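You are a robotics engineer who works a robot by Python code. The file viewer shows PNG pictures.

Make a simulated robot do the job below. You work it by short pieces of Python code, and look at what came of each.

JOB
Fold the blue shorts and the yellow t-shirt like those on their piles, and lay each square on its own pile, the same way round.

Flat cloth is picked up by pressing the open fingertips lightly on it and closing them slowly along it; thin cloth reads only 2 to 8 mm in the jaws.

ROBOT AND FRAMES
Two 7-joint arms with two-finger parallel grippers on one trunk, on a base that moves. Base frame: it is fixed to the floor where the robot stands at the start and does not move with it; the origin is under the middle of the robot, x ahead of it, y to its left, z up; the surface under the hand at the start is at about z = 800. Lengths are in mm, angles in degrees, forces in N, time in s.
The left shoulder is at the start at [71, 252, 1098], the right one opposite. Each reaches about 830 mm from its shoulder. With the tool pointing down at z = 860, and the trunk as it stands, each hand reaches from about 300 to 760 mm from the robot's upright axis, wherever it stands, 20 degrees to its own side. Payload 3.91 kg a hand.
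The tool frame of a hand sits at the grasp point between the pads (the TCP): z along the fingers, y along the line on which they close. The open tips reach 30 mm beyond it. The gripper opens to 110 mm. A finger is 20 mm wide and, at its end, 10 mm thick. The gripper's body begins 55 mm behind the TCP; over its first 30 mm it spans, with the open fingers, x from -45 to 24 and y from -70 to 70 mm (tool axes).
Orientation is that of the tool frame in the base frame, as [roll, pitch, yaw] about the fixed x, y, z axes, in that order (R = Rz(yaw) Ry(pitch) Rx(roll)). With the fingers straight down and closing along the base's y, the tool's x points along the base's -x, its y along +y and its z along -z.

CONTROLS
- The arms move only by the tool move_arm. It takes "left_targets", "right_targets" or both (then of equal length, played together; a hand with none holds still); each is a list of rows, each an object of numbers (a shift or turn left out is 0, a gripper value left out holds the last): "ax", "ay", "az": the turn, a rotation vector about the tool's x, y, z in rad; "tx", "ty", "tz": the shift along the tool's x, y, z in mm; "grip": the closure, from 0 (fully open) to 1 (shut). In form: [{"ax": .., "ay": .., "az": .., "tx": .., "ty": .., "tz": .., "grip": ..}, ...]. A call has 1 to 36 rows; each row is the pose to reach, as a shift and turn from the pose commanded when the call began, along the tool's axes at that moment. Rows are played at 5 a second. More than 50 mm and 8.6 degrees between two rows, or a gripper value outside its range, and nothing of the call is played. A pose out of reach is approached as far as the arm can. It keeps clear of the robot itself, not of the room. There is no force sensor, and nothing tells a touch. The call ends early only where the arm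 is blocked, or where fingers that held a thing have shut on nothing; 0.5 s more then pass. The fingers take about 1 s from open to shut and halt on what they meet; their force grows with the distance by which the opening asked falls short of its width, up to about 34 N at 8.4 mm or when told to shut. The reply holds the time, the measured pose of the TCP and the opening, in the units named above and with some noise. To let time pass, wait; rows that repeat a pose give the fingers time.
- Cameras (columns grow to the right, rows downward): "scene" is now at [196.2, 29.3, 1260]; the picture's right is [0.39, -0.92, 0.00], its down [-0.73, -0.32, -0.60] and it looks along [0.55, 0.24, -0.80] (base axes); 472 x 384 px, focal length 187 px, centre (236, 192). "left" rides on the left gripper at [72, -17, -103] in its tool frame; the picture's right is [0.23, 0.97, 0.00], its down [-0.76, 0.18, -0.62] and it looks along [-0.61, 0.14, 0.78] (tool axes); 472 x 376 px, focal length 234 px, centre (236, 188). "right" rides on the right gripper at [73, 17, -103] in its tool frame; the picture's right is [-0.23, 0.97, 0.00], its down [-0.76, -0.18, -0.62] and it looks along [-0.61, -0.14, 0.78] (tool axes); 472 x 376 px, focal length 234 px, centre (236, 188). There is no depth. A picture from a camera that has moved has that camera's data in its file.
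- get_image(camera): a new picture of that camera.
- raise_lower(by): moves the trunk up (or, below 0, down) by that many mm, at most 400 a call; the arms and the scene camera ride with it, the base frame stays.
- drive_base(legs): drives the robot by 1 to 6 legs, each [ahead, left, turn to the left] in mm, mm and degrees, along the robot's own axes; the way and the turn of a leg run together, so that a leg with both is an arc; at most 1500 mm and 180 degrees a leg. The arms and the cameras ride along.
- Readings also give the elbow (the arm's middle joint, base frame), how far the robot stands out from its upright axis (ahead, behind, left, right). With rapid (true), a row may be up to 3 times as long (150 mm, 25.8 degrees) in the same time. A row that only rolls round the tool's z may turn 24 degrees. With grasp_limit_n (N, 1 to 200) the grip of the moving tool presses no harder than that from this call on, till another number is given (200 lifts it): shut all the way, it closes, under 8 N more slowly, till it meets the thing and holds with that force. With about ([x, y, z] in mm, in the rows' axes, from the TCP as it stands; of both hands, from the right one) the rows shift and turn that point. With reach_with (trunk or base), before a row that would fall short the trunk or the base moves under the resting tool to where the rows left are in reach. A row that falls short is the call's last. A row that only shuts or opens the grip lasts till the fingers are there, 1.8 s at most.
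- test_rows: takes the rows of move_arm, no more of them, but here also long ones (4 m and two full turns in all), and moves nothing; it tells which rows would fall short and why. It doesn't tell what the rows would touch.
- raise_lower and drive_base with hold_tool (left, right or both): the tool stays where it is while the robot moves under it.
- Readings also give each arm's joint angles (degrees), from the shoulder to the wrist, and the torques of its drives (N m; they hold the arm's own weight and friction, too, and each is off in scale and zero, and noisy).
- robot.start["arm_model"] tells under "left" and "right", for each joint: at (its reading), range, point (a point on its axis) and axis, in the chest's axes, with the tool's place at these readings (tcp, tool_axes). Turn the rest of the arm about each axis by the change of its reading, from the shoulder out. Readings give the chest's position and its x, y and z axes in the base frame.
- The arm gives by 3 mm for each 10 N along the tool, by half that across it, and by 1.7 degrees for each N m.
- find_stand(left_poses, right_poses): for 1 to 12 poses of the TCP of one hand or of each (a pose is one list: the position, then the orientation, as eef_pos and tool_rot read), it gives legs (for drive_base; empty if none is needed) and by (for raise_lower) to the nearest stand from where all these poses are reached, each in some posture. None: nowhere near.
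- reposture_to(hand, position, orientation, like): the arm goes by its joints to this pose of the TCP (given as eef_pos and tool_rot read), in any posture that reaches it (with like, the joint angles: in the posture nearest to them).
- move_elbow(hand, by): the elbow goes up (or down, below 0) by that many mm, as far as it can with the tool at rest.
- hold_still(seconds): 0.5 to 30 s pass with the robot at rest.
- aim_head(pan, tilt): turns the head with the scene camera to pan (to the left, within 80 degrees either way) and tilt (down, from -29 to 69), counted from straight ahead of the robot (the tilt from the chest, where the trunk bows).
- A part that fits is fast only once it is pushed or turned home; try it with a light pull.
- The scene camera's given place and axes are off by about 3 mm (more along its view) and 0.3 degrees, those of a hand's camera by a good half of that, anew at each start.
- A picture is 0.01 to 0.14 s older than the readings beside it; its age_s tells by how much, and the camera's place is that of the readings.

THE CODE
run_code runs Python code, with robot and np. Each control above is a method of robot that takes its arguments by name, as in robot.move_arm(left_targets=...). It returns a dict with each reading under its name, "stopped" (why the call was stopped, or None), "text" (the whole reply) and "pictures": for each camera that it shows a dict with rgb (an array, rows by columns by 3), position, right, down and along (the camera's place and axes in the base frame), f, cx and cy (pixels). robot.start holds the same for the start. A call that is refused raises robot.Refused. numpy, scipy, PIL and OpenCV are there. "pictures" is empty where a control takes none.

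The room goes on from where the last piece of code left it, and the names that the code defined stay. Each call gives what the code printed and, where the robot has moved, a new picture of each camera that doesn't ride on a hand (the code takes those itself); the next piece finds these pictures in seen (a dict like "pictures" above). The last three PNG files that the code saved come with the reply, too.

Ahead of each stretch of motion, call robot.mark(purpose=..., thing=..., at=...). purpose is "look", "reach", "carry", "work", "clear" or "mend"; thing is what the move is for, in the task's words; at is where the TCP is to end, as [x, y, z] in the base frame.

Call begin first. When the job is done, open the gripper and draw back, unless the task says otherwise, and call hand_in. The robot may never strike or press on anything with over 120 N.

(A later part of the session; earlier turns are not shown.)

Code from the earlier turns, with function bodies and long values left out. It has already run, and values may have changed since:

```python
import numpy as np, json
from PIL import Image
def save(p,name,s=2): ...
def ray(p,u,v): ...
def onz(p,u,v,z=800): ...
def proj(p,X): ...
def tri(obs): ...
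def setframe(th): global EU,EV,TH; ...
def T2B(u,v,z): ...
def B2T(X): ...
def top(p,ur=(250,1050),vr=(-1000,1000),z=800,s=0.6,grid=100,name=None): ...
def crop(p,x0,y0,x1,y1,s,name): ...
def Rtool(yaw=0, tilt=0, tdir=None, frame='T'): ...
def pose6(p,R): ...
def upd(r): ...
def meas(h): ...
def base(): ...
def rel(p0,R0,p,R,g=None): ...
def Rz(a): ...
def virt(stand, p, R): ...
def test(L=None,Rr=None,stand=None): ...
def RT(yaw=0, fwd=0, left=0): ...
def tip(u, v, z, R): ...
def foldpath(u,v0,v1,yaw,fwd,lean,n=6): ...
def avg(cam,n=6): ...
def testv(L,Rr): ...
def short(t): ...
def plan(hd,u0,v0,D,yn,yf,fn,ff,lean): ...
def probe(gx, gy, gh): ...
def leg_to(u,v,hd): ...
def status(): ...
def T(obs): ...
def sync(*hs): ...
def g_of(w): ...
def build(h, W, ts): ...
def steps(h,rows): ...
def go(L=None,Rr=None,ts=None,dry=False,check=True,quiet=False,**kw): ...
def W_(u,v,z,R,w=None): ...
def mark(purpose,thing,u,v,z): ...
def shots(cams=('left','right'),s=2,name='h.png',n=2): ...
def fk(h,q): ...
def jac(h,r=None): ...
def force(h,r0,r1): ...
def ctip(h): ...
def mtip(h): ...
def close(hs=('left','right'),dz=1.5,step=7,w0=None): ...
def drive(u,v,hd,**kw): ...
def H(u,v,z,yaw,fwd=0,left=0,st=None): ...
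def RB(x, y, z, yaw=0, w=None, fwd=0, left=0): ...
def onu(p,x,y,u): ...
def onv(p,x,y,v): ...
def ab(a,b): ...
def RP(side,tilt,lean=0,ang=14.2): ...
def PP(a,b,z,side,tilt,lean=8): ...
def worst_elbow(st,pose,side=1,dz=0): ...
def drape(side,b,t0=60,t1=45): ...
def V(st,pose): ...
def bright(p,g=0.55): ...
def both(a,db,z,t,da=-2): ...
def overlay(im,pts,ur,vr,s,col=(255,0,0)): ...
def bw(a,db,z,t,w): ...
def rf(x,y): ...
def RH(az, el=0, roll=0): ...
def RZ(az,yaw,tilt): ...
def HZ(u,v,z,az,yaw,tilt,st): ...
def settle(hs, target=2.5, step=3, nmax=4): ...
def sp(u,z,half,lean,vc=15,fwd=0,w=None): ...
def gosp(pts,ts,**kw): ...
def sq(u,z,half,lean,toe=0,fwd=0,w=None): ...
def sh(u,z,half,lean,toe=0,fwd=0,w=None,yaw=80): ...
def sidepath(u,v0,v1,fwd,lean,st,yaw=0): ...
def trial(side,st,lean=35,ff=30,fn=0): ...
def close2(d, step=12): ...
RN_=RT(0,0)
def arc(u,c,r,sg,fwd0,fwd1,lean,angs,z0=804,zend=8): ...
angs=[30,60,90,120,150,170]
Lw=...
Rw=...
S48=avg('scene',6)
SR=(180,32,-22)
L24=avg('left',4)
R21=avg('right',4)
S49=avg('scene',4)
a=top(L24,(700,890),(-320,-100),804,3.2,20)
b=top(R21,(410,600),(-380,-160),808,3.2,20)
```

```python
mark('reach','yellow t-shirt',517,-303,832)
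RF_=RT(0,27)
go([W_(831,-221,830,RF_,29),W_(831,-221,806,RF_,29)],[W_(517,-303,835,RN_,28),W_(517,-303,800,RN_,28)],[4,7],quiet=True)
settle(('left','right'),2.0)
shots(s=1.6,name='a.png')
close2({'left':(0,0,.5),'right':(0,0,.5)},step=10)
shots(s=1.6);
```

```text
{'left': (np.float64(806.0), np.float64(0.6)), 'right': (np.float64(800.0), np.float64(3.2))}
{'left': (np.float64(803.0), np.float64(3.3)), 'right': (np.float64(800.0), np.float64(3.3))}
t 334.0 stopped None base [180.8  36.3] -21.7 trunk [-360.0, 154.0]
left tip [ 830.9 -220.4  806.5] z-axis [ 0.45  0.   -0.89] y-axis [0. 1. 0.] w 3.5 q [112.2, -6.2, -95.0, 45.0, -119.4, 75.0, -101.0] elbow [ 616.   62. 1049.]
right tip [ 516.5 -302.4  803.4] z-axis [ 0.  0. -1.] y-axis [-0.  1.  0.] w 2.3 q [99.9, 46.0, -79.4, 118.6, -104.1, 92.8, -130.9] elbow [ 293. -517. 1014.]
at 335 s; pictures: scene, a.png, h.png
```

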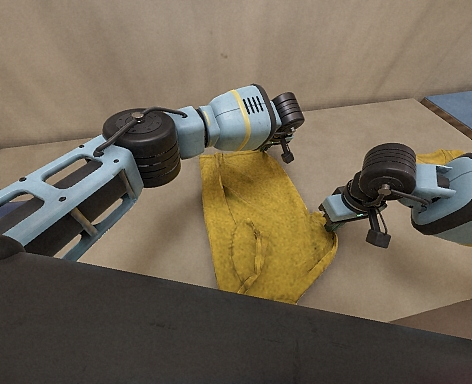

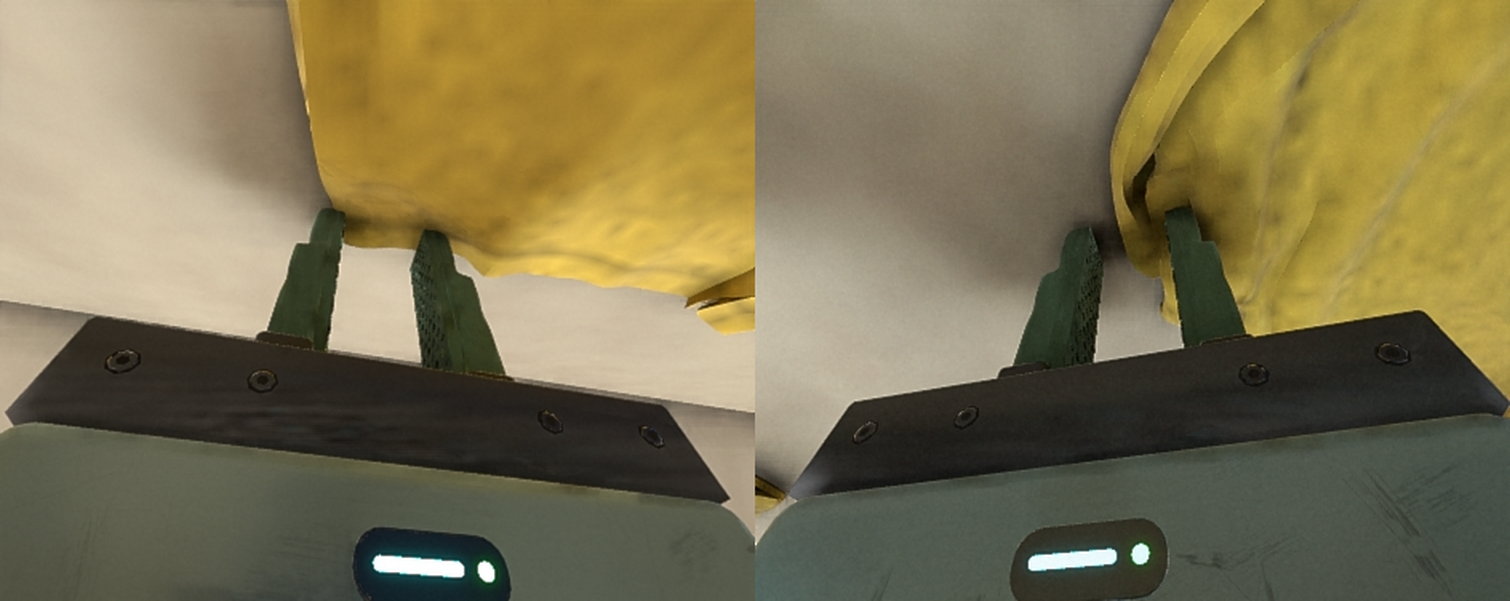

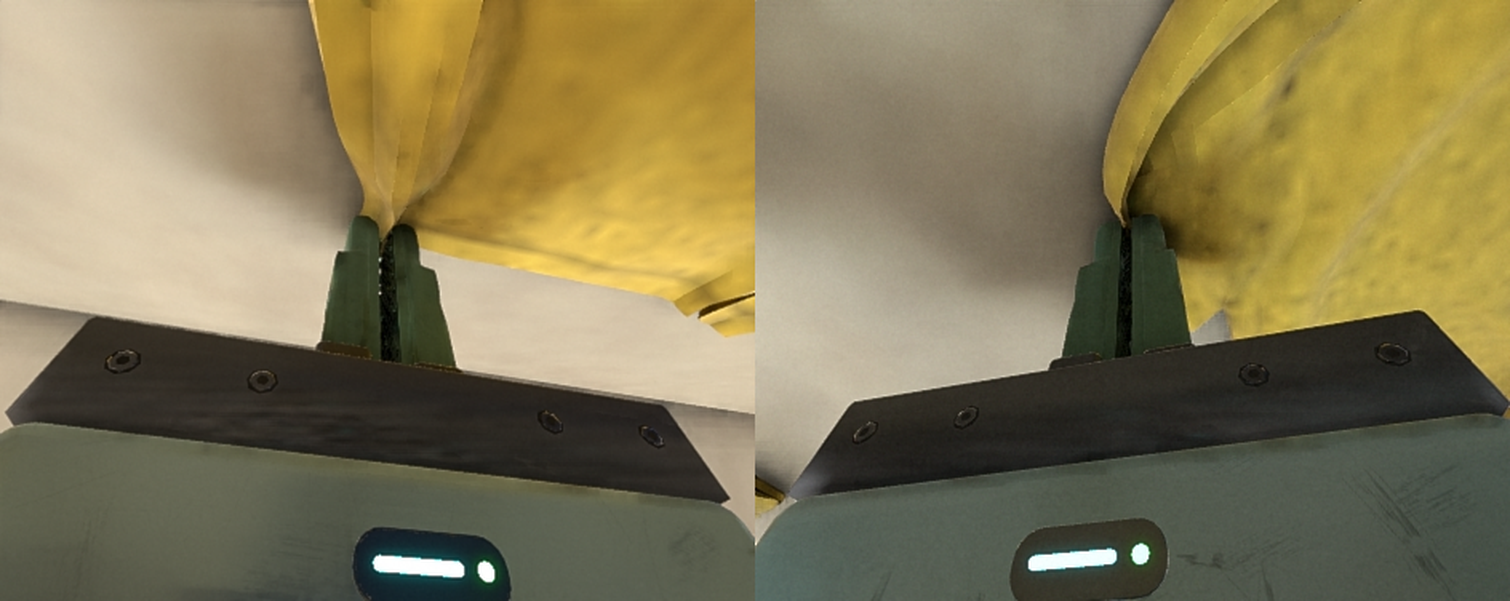

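```python
mark('work','yellow t-shirt',515,-70,850)
go([W_(832,-230,812,RF_)],[W_(512,-320,814,RN_)],[4])
S50=avg('scene',4);shots(s=1.6)
top(S50,(350,910),(-400,200),805,1.7,50,name='a.png');
```

```text
rows 4
t 336.6 stopped None base [180.8  36.4] -21.7 trunk [-360.0, 154.0]
left tip [ 831.8 -230.1  811.6] z-axis [ 0.45  0.   -0.89] y-axis [0. 1. 0.] w 3.5 q [112.6, -8.8, -94.6, 40.7, -118.7, 74.8, -102.9] elbow [ 608.   49. 1051.]
right tip [ 511.8 -319.7  814.4] z-axis [-0.  0. -1.] y-axis [-0.  1.  0.] w 2.3 q [100.8, 48.7, -78.3, 119.2, -102.3, 93.5, -133.1] elbow [ 282. -525. 1022.]
at 337 s; pictures: scene, h.png, a.png
```

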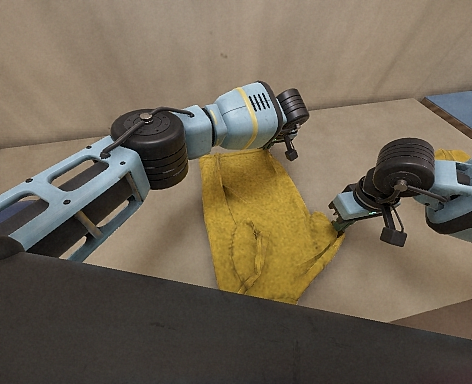

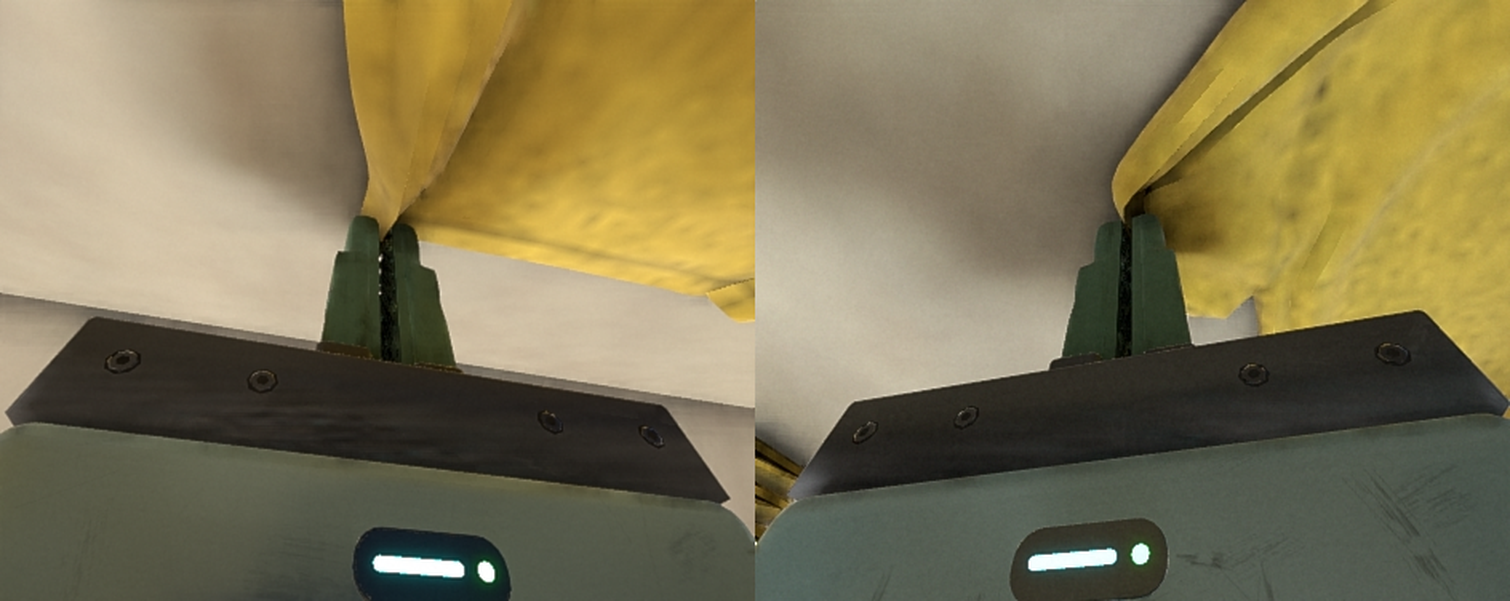

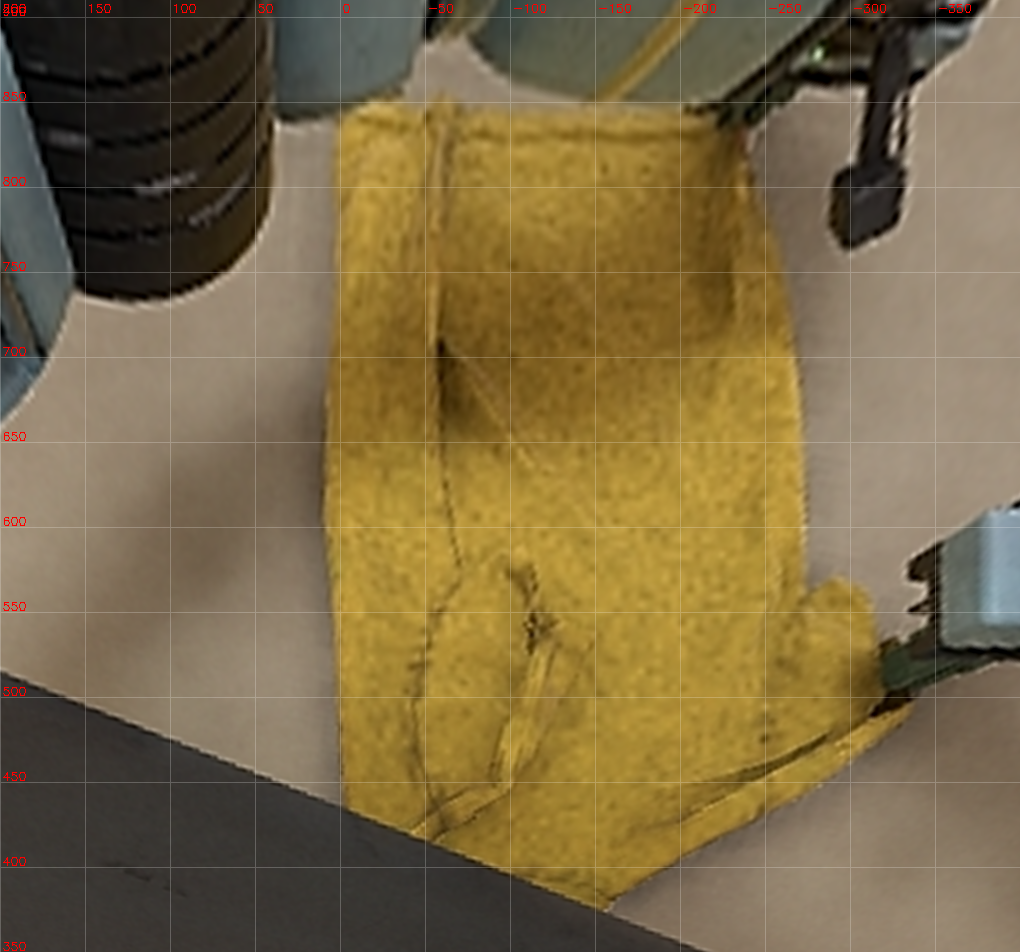

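```python
go(arc(831,-186,44,-1,27,27,34,angs,808),arc(513,-189,129,-1,0,-5,30,angs,805,zend=8),[3,6,9,12,15,18])
S51=avg('scene',4);L25,R22=shots(s=1.6)
a=top(L25,(700,890),(-260,-40),808,2.6,20);b=top(R22,(400,590),(-240,-20),808,2.6,20)
Image.fromarray(np.hstack([a,b])).save('b.png')
top(S51,(350,910),(-400,200),806,1.7,50,name='a.png');
```

```text
rows 18
t 340.7 stopped None base [180.8  36.4] -21.7 trunk [-360.0, 154.0]
left tip [ 831.1 -142.4  822.7] z-axis [ 0.45 -0.47 -0.76] y-axis [-0.    0.85 -0.53] w 3.2 q [105.7, 29.4, -87.8, 90.4, -131.6, 54.2, -78.4] elbow [ 664.  261. 1021.]
right tip [512.6 -62.3 834.7] z-axis [-0.08 -0.47 -0.88] y-axis [-0.    0.88 -0.47] w 2.3 q [127.7, -13.2, -107.3, 97.4, -81.5, 98.9, -92.5] elbow [ 485. -247. 1129.]
at 341 s; pictures: scene, h.png, b.png, a.png
```

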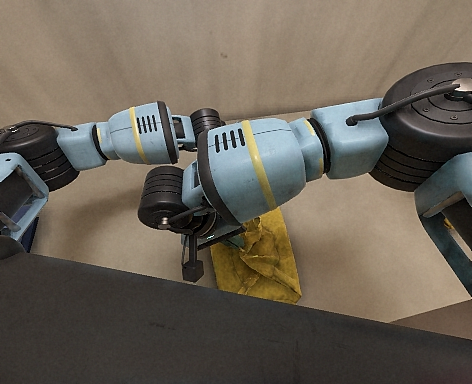

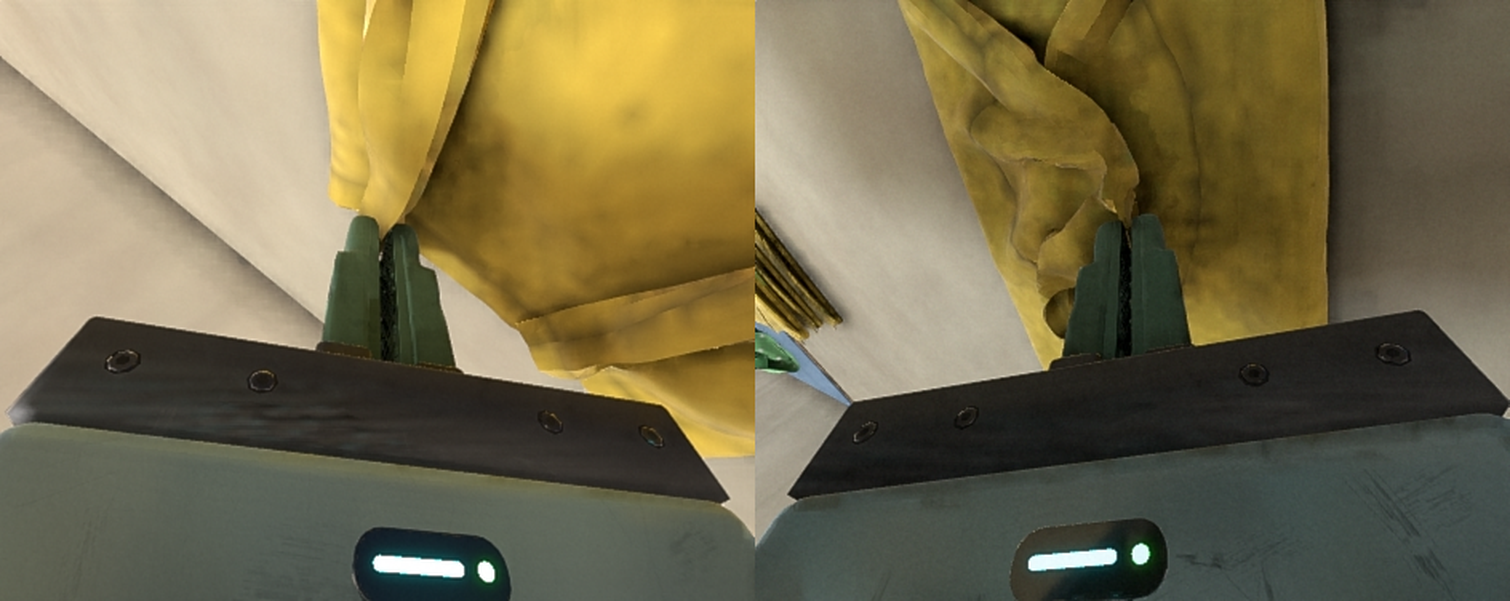

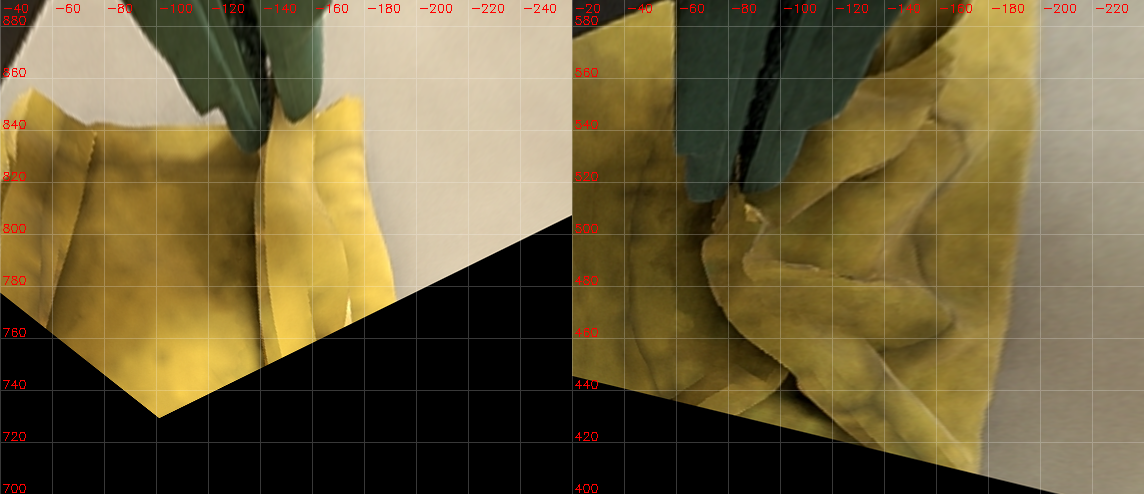

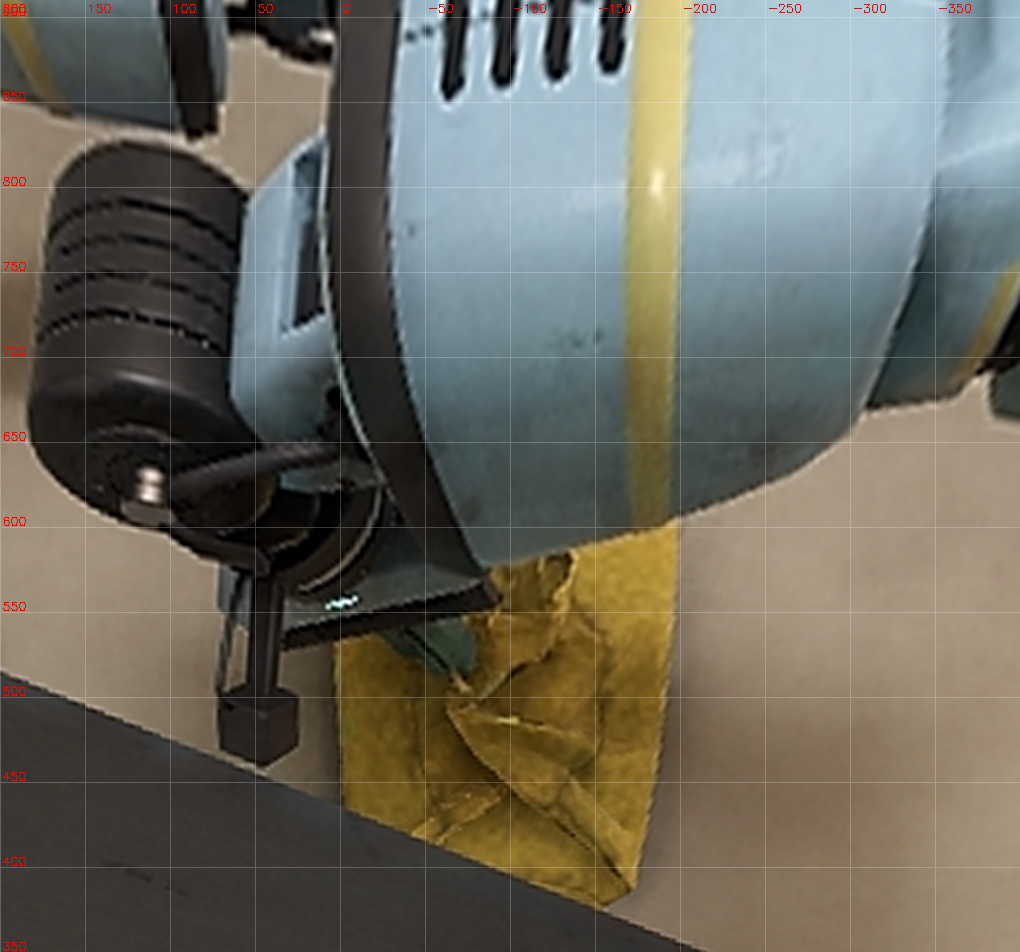

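```python
Lw=[W_(831,-147,818,RT(0,27,-32)),W_(831,-139,820,RT(0,27,-22),24),W_(831,-118,817,RT(0,27,-8),26),W_(831,-92,820,RT(0,27,-4),26),W_(800,-60,890,RT(0,22,0),30)]
Rw=[W_(512,-54,822,RT(0,-5,-28)),W_(512,-47,824,RT(0,-5,-18),24),W_(512,-25,821,RT(0,-3,-6),26),W_(512,-8,826,RT(0,0,0),26),W_(505,-20,890,RT(0,0,0),30)]
mark('clear','yellow t-shirt',480,-400,970)
SQ=(10,-90,0)
Lw.append(V(SQ,tip(450,170,940,RT(45,0,-5)))[:2]+(44,))
Rw.append(V(SQ,tip(450,-350,940,RT(-45,0,5)))[:2]+(44,))
go(Lw,Rw,[2,5,8,10,14,24])
drive(*SQ)
r=upd(robot.aim_head(pan=0,tilt=52))
S52=avg('scene',8)
crop(S52,170,120,305,280,6,'b.png')
top(S52,(330,890),(-300,120),808,1.8,50,name='a.png');
```

```text
rows 29
t 347.5 stopped None base [180.8  36.3] -21.7 trunk [-360.0, 154.0]
left tip [685.4 115.5 939.3] z-axis [-0.03 -0.08 -1.  ] y-axis [-0.4   0.91 -0.06] w 43.2 q [119.8, 60.3, -78.0, 119.5, -81.8, 96.0, -74.7] elbow [ 618.  427. 1101.]
right tip [ 493.3 -367.   940.1] z-axis [ 0.03  0.08 -1.  ] y-axis [0.92 0.39 0.06] w 44.2 q [131.1, 60.3, -91.4, 119.6, -78.7, 89.9, -75.3] elbow [ 226. -550. 1131.]
t 349.6 stopped None base [ 12.7 -89. ] 0.1 trunk [-360.0, 155.0]
left tip [453.4 171.5 938.6] z-axis [ 0.   -0.09 -1.  ] y-axis [-0.71  0.7  -0.06] w 43.2 q [119.8, 60.3, -78.0, 119.5, -81.9, 96.0, -74.7] elbow [ 275.  435. 1101.]
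right tip [ 452.1 -347.6  939.9] z-axis [ 0.    0.09 -1.  ] y-axis [0.71 0.7  0.06] w 44.2 q [131.1, 60.2, -91.4, 119.6, -78.7, 89.9, -75.3] elbow [ 269. -617. 1131.]
at 351 s; pictures: scene, b.png, a.png
```

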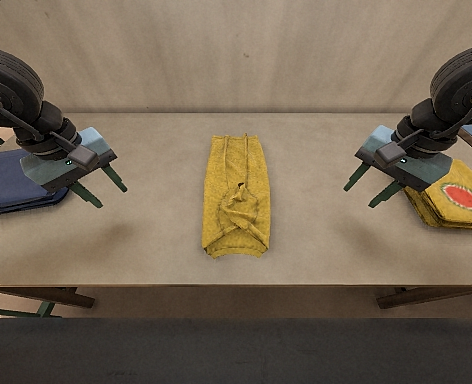

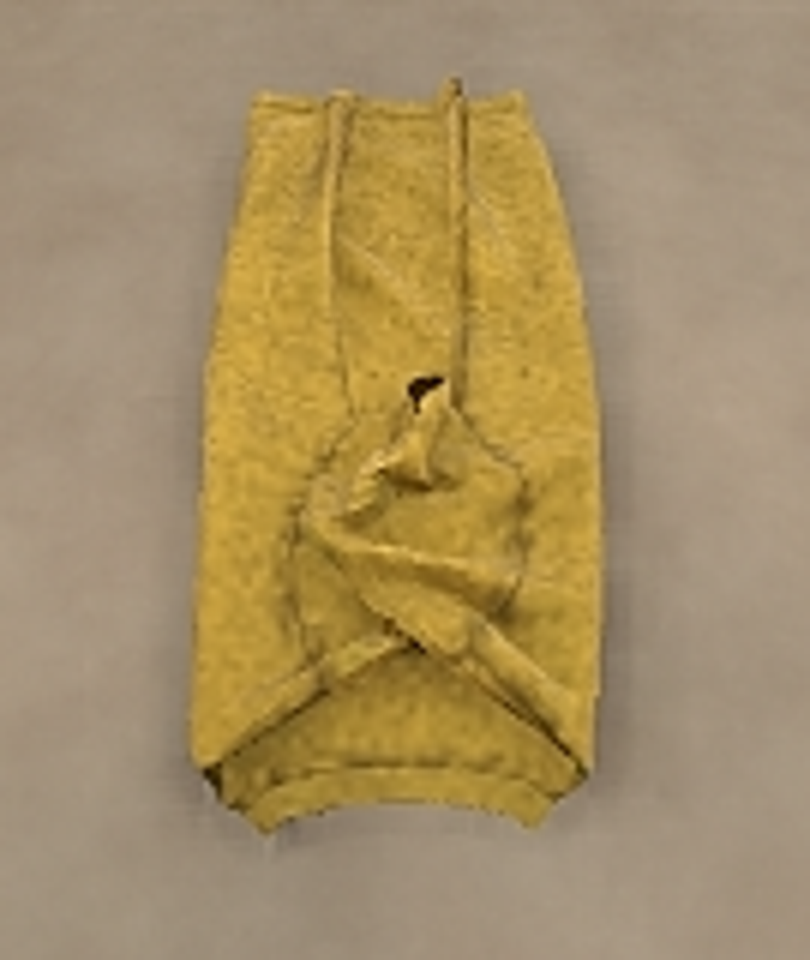

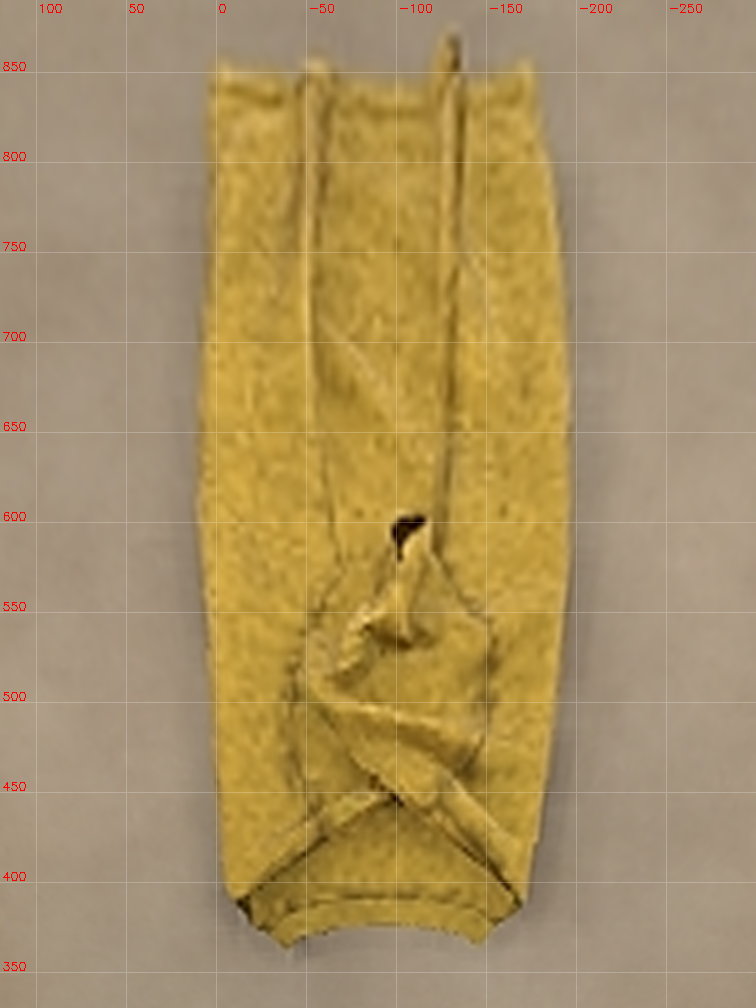

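```python
status()
p=avg('scene',4)
save(p,'s.png') if False else None
```

```text
t 350.7 stopped None base [ 12.3 -89.4] 0.1 trunk [-360.0, 155.0]
left tip [452.1 170.6 939.4] z-axis [ 0.   -0.09 -1.  ] y-axis [-0.71  0.7  -0.06] w 43.2 q [119.8, 60.3, -78.0, 119.5, -81.8, 96.0, -74.7] elbow [ 274.  436. 1101.]
right tip [ 451.1 -348.6  940.1] z-axis [ 0.    0.09 -1.  ] y-axis [0.71 0.7  0.06] w 44.2 q [131.1, 60.2, -91.4, 119.6, -78.7, 89.9, -75.3] elbow [ 269. -617. 1131.]
at 351 s; pictures: none, as the robot has not moved
```

```python
p=avg('scene',6)
Image.fromarray(p['rgb']).resize((472*3,384*3),Image.LANCZOS).save('s.png')
top(p,(300,950),(-900,200),z=806,s=1.3,grid=50,name='t.png')
ps=shots(('left','right'),2,'h.png',4)
print(p['position'],B2T(np.array(p['position'])))
```

```text
[ 232.4  -23.8 1258.6] [ 215.28677871  -90.70723737 1258.6       ]
at 351 s; pictures: s.png, t.png, h.png
```

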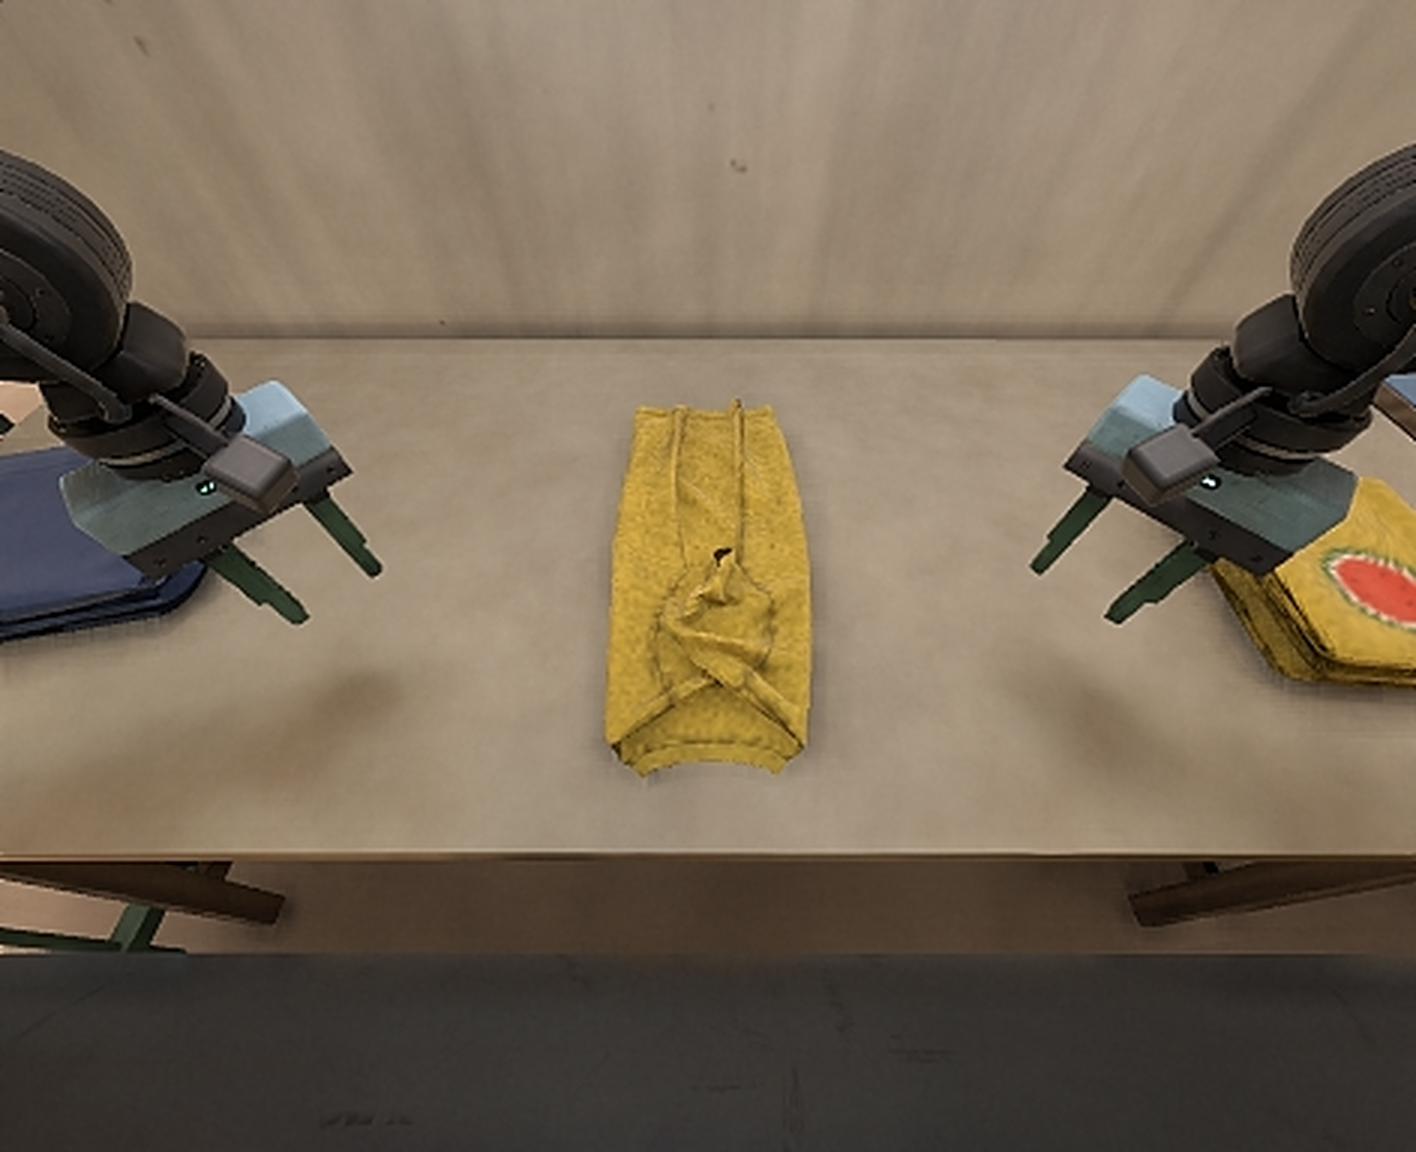

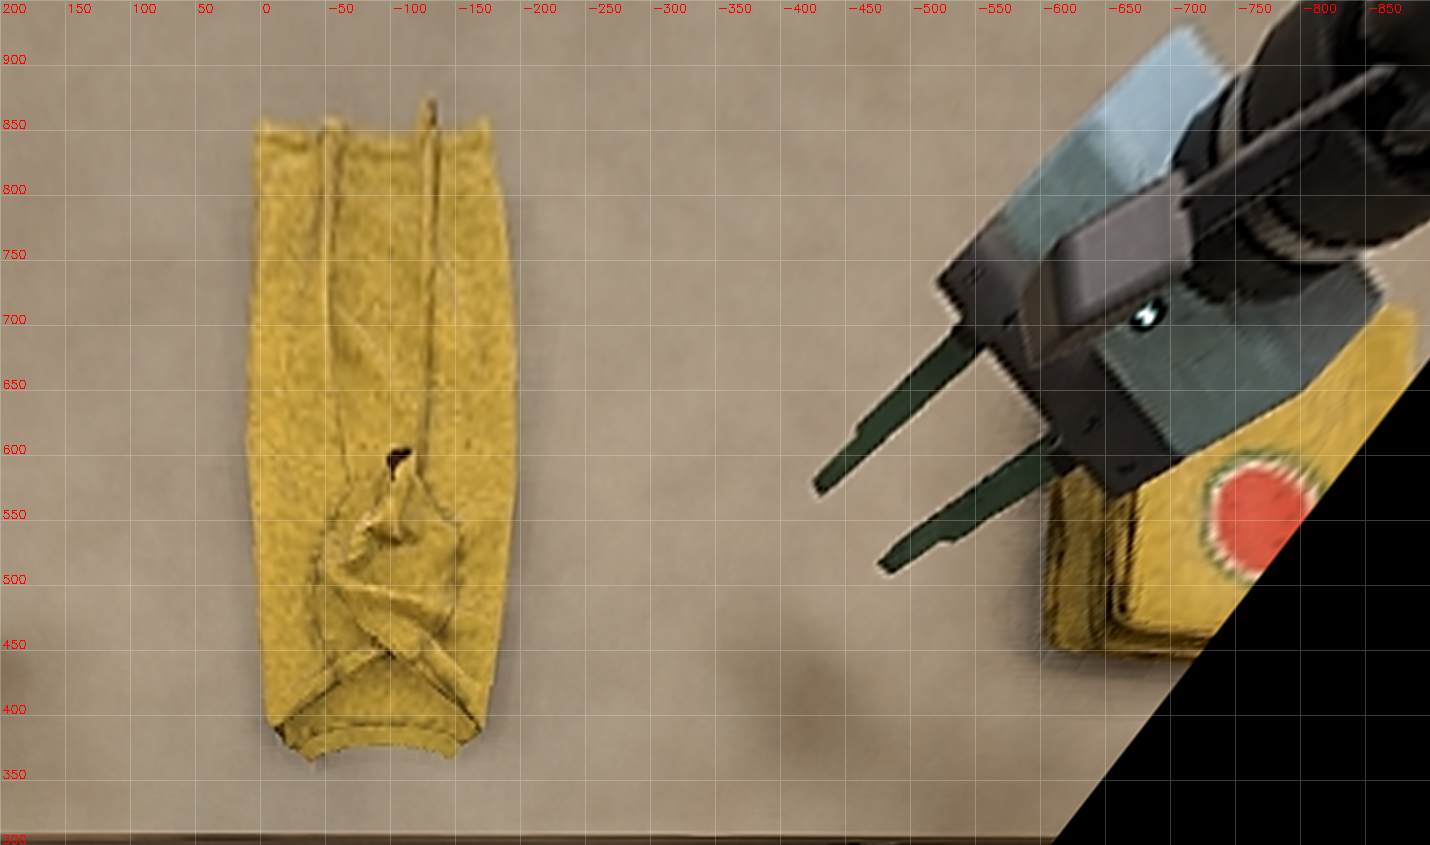

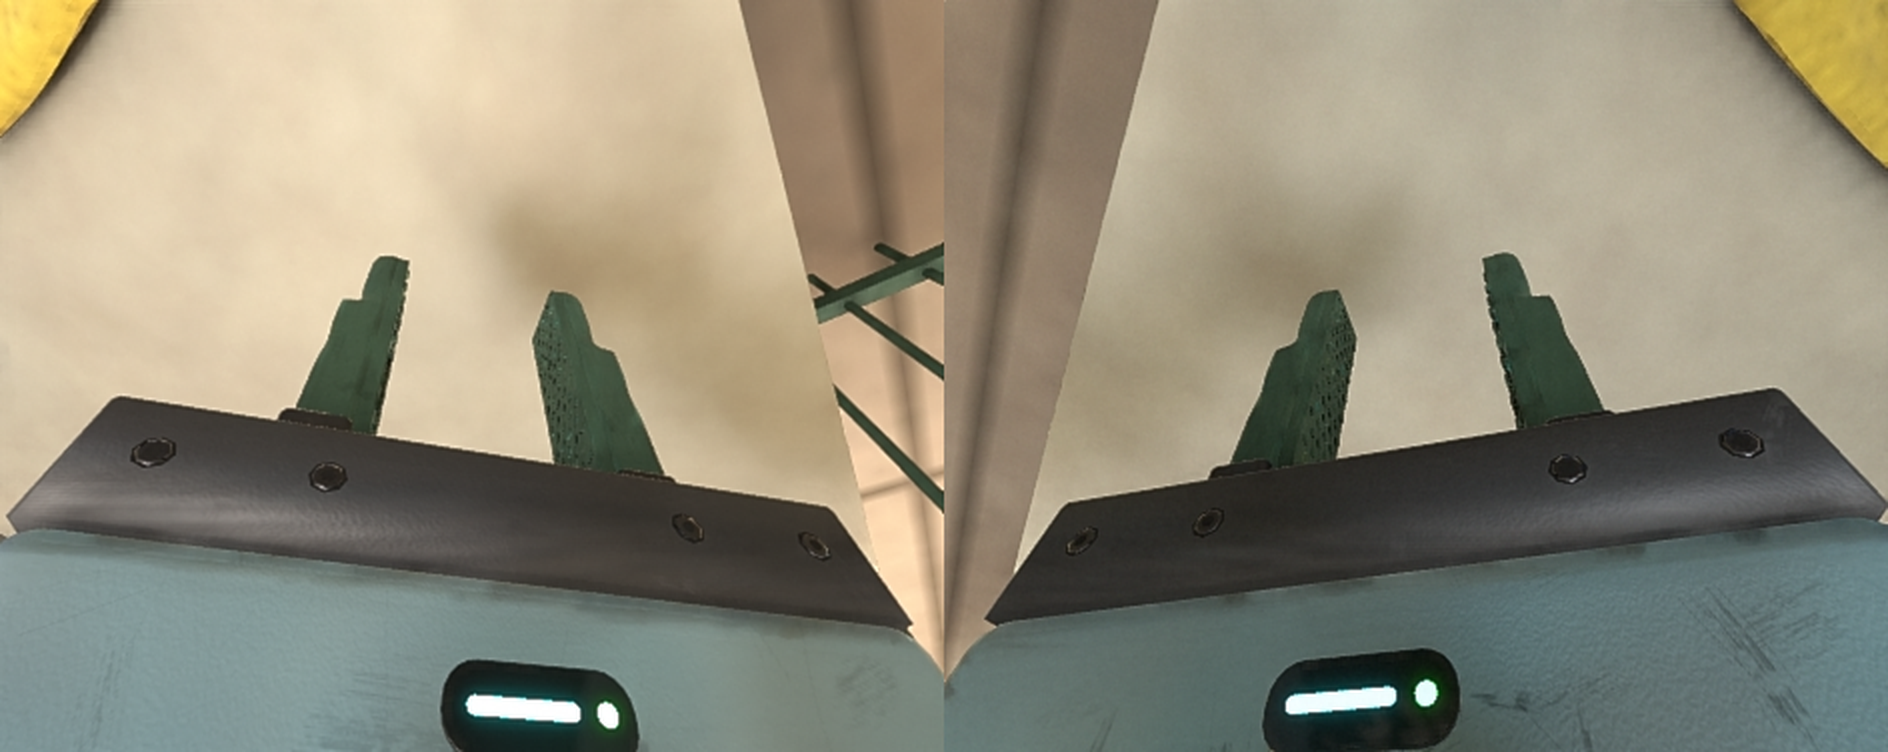

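```python
# which stored pictures see the pile best
X=T2B(560,-696,858)
c=[]
for k,v in list(globals().items()):
    if isinstance(v,dict) and 'rgb' in v and k!='p':
        d=X-np.array(v['position']); a=d@np.array(v['along'])
        if a<=0: continue
        q=proj(v,X)
        if 40<q[0]<432 and 30<q[1]<350: c.append((round(np.linalg.norm(d)),k,q.round()))
print(sorted(c,key=lambda x:x[0]))
c=sorted(c,key=lambda x:x[0])
ims=[top(globals()[k],(380,740),(-860,-540),z=858,s=1.6,grid=50) for _,k,_ in c[:3]]
Image.fromarray(np.hstack(ims)).save('pile.png')
def HH(u,z,half,lean,fwd,st,vc=-90,yaw=90):
    return H(u,vc+half,z,yaw,fwd,-lean,st),H(u,vc-half,z,-yaw,fwd,lean,st)
def tst(name,ps):
    print(name,':',short(testv([p[0] for p in ps],[p[1] for p in ps])))
for u0 in (120,160,200):
    st=(u0,-90,0)
    tst(f'hem u0={u0}',[HH(700,900,90,26,0,st),HH(835,860,64,26,0,st),HH(835,803,64,26,0,st),HH(800,900,64,26,5,st),HH(730,995,64,26,10,st)])
```

```text
[(481, 'S20', array([307., 238.])), (577, 'R13', array([114., 301.])), (691, 'L11', array([311., 260.])), (721, 'L10', array([257., 242.])), (750, 'L9', array([300., 199.])), (823, 'S1', array([283., 146.])), (959, 'L12', array([172., 202.]))]
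hem u0=120 : left hand would fall short: row 2, 3 (row 2: the arm is stretched; short by 8.0 mm and 0.0 degrees | right hand would fall short: row 2, 3 (row 2: the arm is stretched; short by 11.0 mm and 0.0 degrees
hem u0=160 : every row is in reach
hem u0=200 : every row is in reach
at 351 s; pictures: scene, pile.png
```

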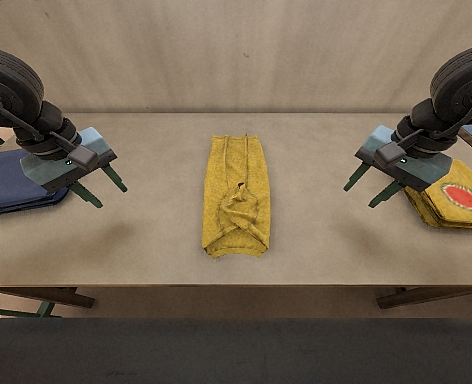

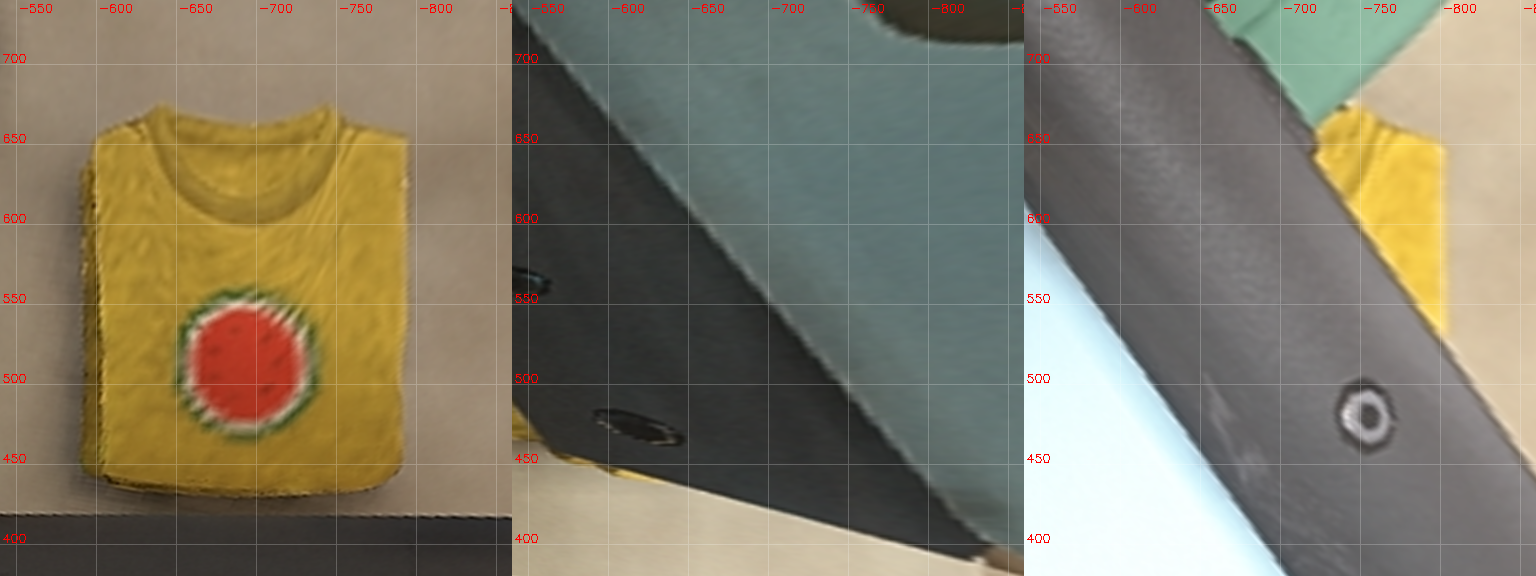

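```python
for u0 in (-40,-80,-120,-160):
    st=(u0,-90,0)
    tst(f'end u0={u0}',[HH(u0+560,995,64,26,10,st),HH(450,930,64,26,25,st),HH(405,822,64,26,40,st),HH(370,850,70,26,35,st),HH(392,805,70,26,5,st),HH(430,950,70,26,5,st),HH(480,1140,70,26,0,st)])
for st in [(0,-696,0),(50,-650,0),(100,-600,0),(150,-560,0),(100,-560,-10),(150,-520,-15)]:
    tst(f'pile {st}',[HH(460,1140,70,26,0,st,-696),HH(440,1090,70,26,0,st,-696),HH(540,990,70,26,-20,st,-696),HH(635,880,70,26,-40,st,-696),HH(690,920,75,26,-35,st,-696)])
```

```text
end u0=-40 : left hand would fall short: row 4 (row 4: joint 4 at its end (1 is at the shoulder); short by 9.0 mm and 1.0 degrees | right hand would fall short: row 4 (row 4: joint 4 at its end (1 is at the shoulder); short by 6.0 mm and 1.0 degrees
end u0=-80 : every row is in reach
end u0=-120 : every row is in reach
end u0=-160 : every row is in reach
pile (0, -696, 0) : left hand would fall short: row 4, 5 (row 4: joint 6 at its end (1 is at the shoulder); short by 68.0 mm and 9.0 degrees | right hand would fall short: row 4, 5 (row 4: joint 6 at its end (1 is at the shoulder); short by 70.0 mm and 9.0 degrees
pile (50, -650, 0) : left hand would fall short: row 4, 5 (row 4: joint 6 at its end (1 is at the shoulder); short by 30.0 mm and 4.0 degrees | right hand would fall short: row 4, 5 (row 4: joint 6 at its end (1 is at the shoulder); short by 18.0 mm and 2.0 degrees
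pile (100, -600, 0) : left hand would fall short: row 5 (row 5: the arm is stretched; short by 62.0 mm and 5.0 degrees | right hand would fall short: row 5 (row 5: joint 6 at its end (1 is at the shoulder); short by 8.0 mm and 1.0 degrees; the last pose is in reach with the trunk moved by -50.0 mm
pile (150, -560, 0) : left hand would fall short: row 1, 2 (row 1: the arm would meet the robot's body; short by 52.0 mm and 6.0 degrees
pile (100, -560, -10) : left hand would fall short: row 1 (row 1: the arm would meet the robot's body; short by 10.0 mm and 2.0 degrees | right hand would fall short: row 4, 5 (row 4: joint 6 at its end (1 is at the shoulder); short by 16.0 mm and 2.0 degrees
pile (150, -520, -15) : left hand would fall short: row 1, 2 (row 1: the arm would meet the robot's body; short by 53.0 mm and 9.0 degrees | right hand would fall short: row 5 (row 5: joint 3, 6 at its end (1 is at the shoulder); short by 47.0 mm and 4.0 degrees
at 351 s; pictures: scene
```

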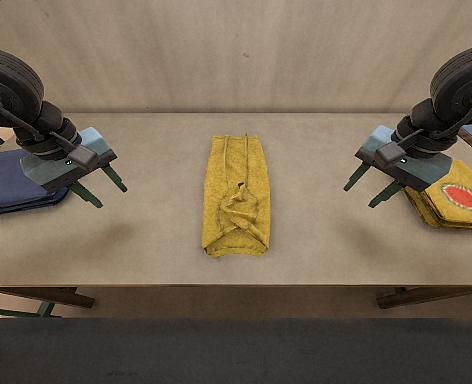

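```python
ks=['S0','S1','S2','S3','S19','S20']
for k in ks: print(k,B2T(np.array(globals()[k]['position'])).round(),B2T(np.array(globals()[k]['along'])).round(2))
im=np.vstack([np.hstack([globals()[k]['rgb'] for k in ks[:3]]),np.hstack([globals()[k]['rgb'] for k in ks[3:]])])
im=Image.fromarray(im); im.resize((int(im.width*1.4),int(im.height*1.4)),Image.LANCZOS).save('old.png')
```

```text
S0 [ 196.  -29. 1260.] [ 0.6   0.07 -0.8 ]
S1 [ 183.  -92. 1271.] [ 0.53 -0.47 -0.71]
S2 [ 186.   17. 1275.] [ 0.56  0.49 -0.67]
S3 [ 323.   28. 1267.] [ 0.57  0.36 -0.74]
S19 [ 273.  223. 1270.] [ 0.51  0.48 -0.71]
S20 [ 395. -496. 1263.] [ 0.63 -0.11 -0.77]
at 351 s; pictures: old.png
```

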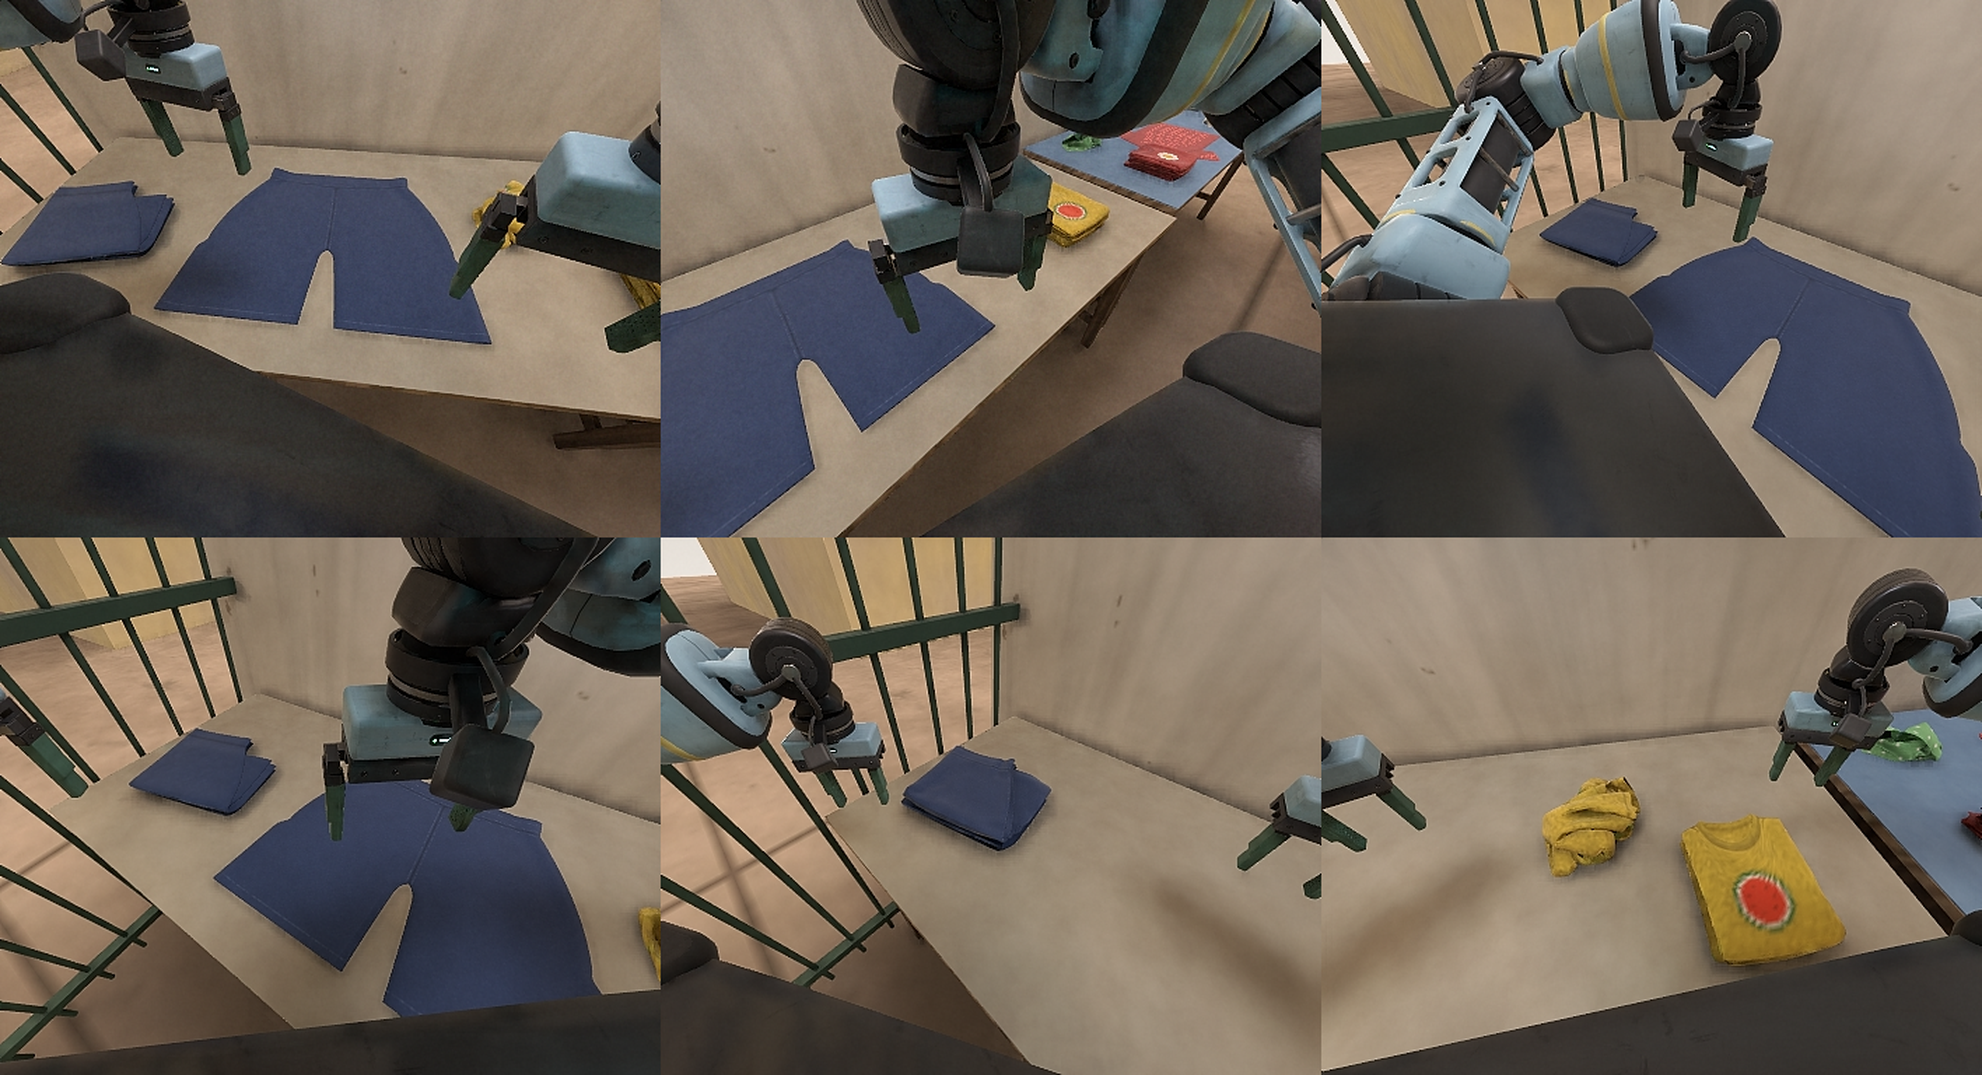

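```python
for st in [(70,-580,0),(90,-580,0),(110,-580,0),(70,-600,-5),(70,-580,-8)]:
  for tl in (-30,-38):
    tst(f'pile {st} {tl}',[HH(470,1140,70,26,0,st,-696),HH(450,1085,70,26,0,st,-696),HH(540,990,70,26,-15,st,-696),HH(635,880,70,26,tl,st,-696),HH(660,905,72,26,tl+3,st,-696),HH(670,960,100,26,-15,st,-696)])
```

```text
pile (70, -580, 0) -30 : left hand would fall short: row 5 (row 5: the arm is stretched; short by 28.0 mm and 2.0 degrees
pile (70, -580, 0) -38 : left hand would fall short: row 4, 5, 6 (row 4: the arm is stretched; short by 23.0 mm and 3.0 degrees | right hand would fall short: row 5 (row 5: joint 6 at its end (1 is at the shoulder); short by 12.0 mm and 1.0 degrees
pile (90, -580, 0) -30 : every row is in reach
pile (90, -580, 0) -38 : left hand would fall short: row 4, 5 (row 4: the arm is stretched; short by 7.0 mm and 1.0 degrees
pile (110, -580, 0) -30 : every row is in reach
pile (110, -580, 0) -38 : every row is in reach
pile (70, -600, -5) -30 : every row is in reach
pile (70, -600, -5) -38 : left hand would fall short: row 5 (row 5: the arm is stretched; short by 23.0 mm and 2.0 degrees | right hand would fall short: row 4, 5, 6 (row 4: joint 6 at its end (1 is at the shoulder); short by 12.0 mm and 2.0 degrees
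pile (70, -580, -8) -30 : right hand would fall short: row 5 (row 5: the arm is stretched; short by 33.0 mm and 3.0 degrees
pile (70, -580, -8) -38 : right hand would fall short: row 4, 5, 6 (row 4: joint 6 at its end (1 is at the shoulder); short by 24.0 mm and 4.0 degrees
at 351 s; pictures: scene
```

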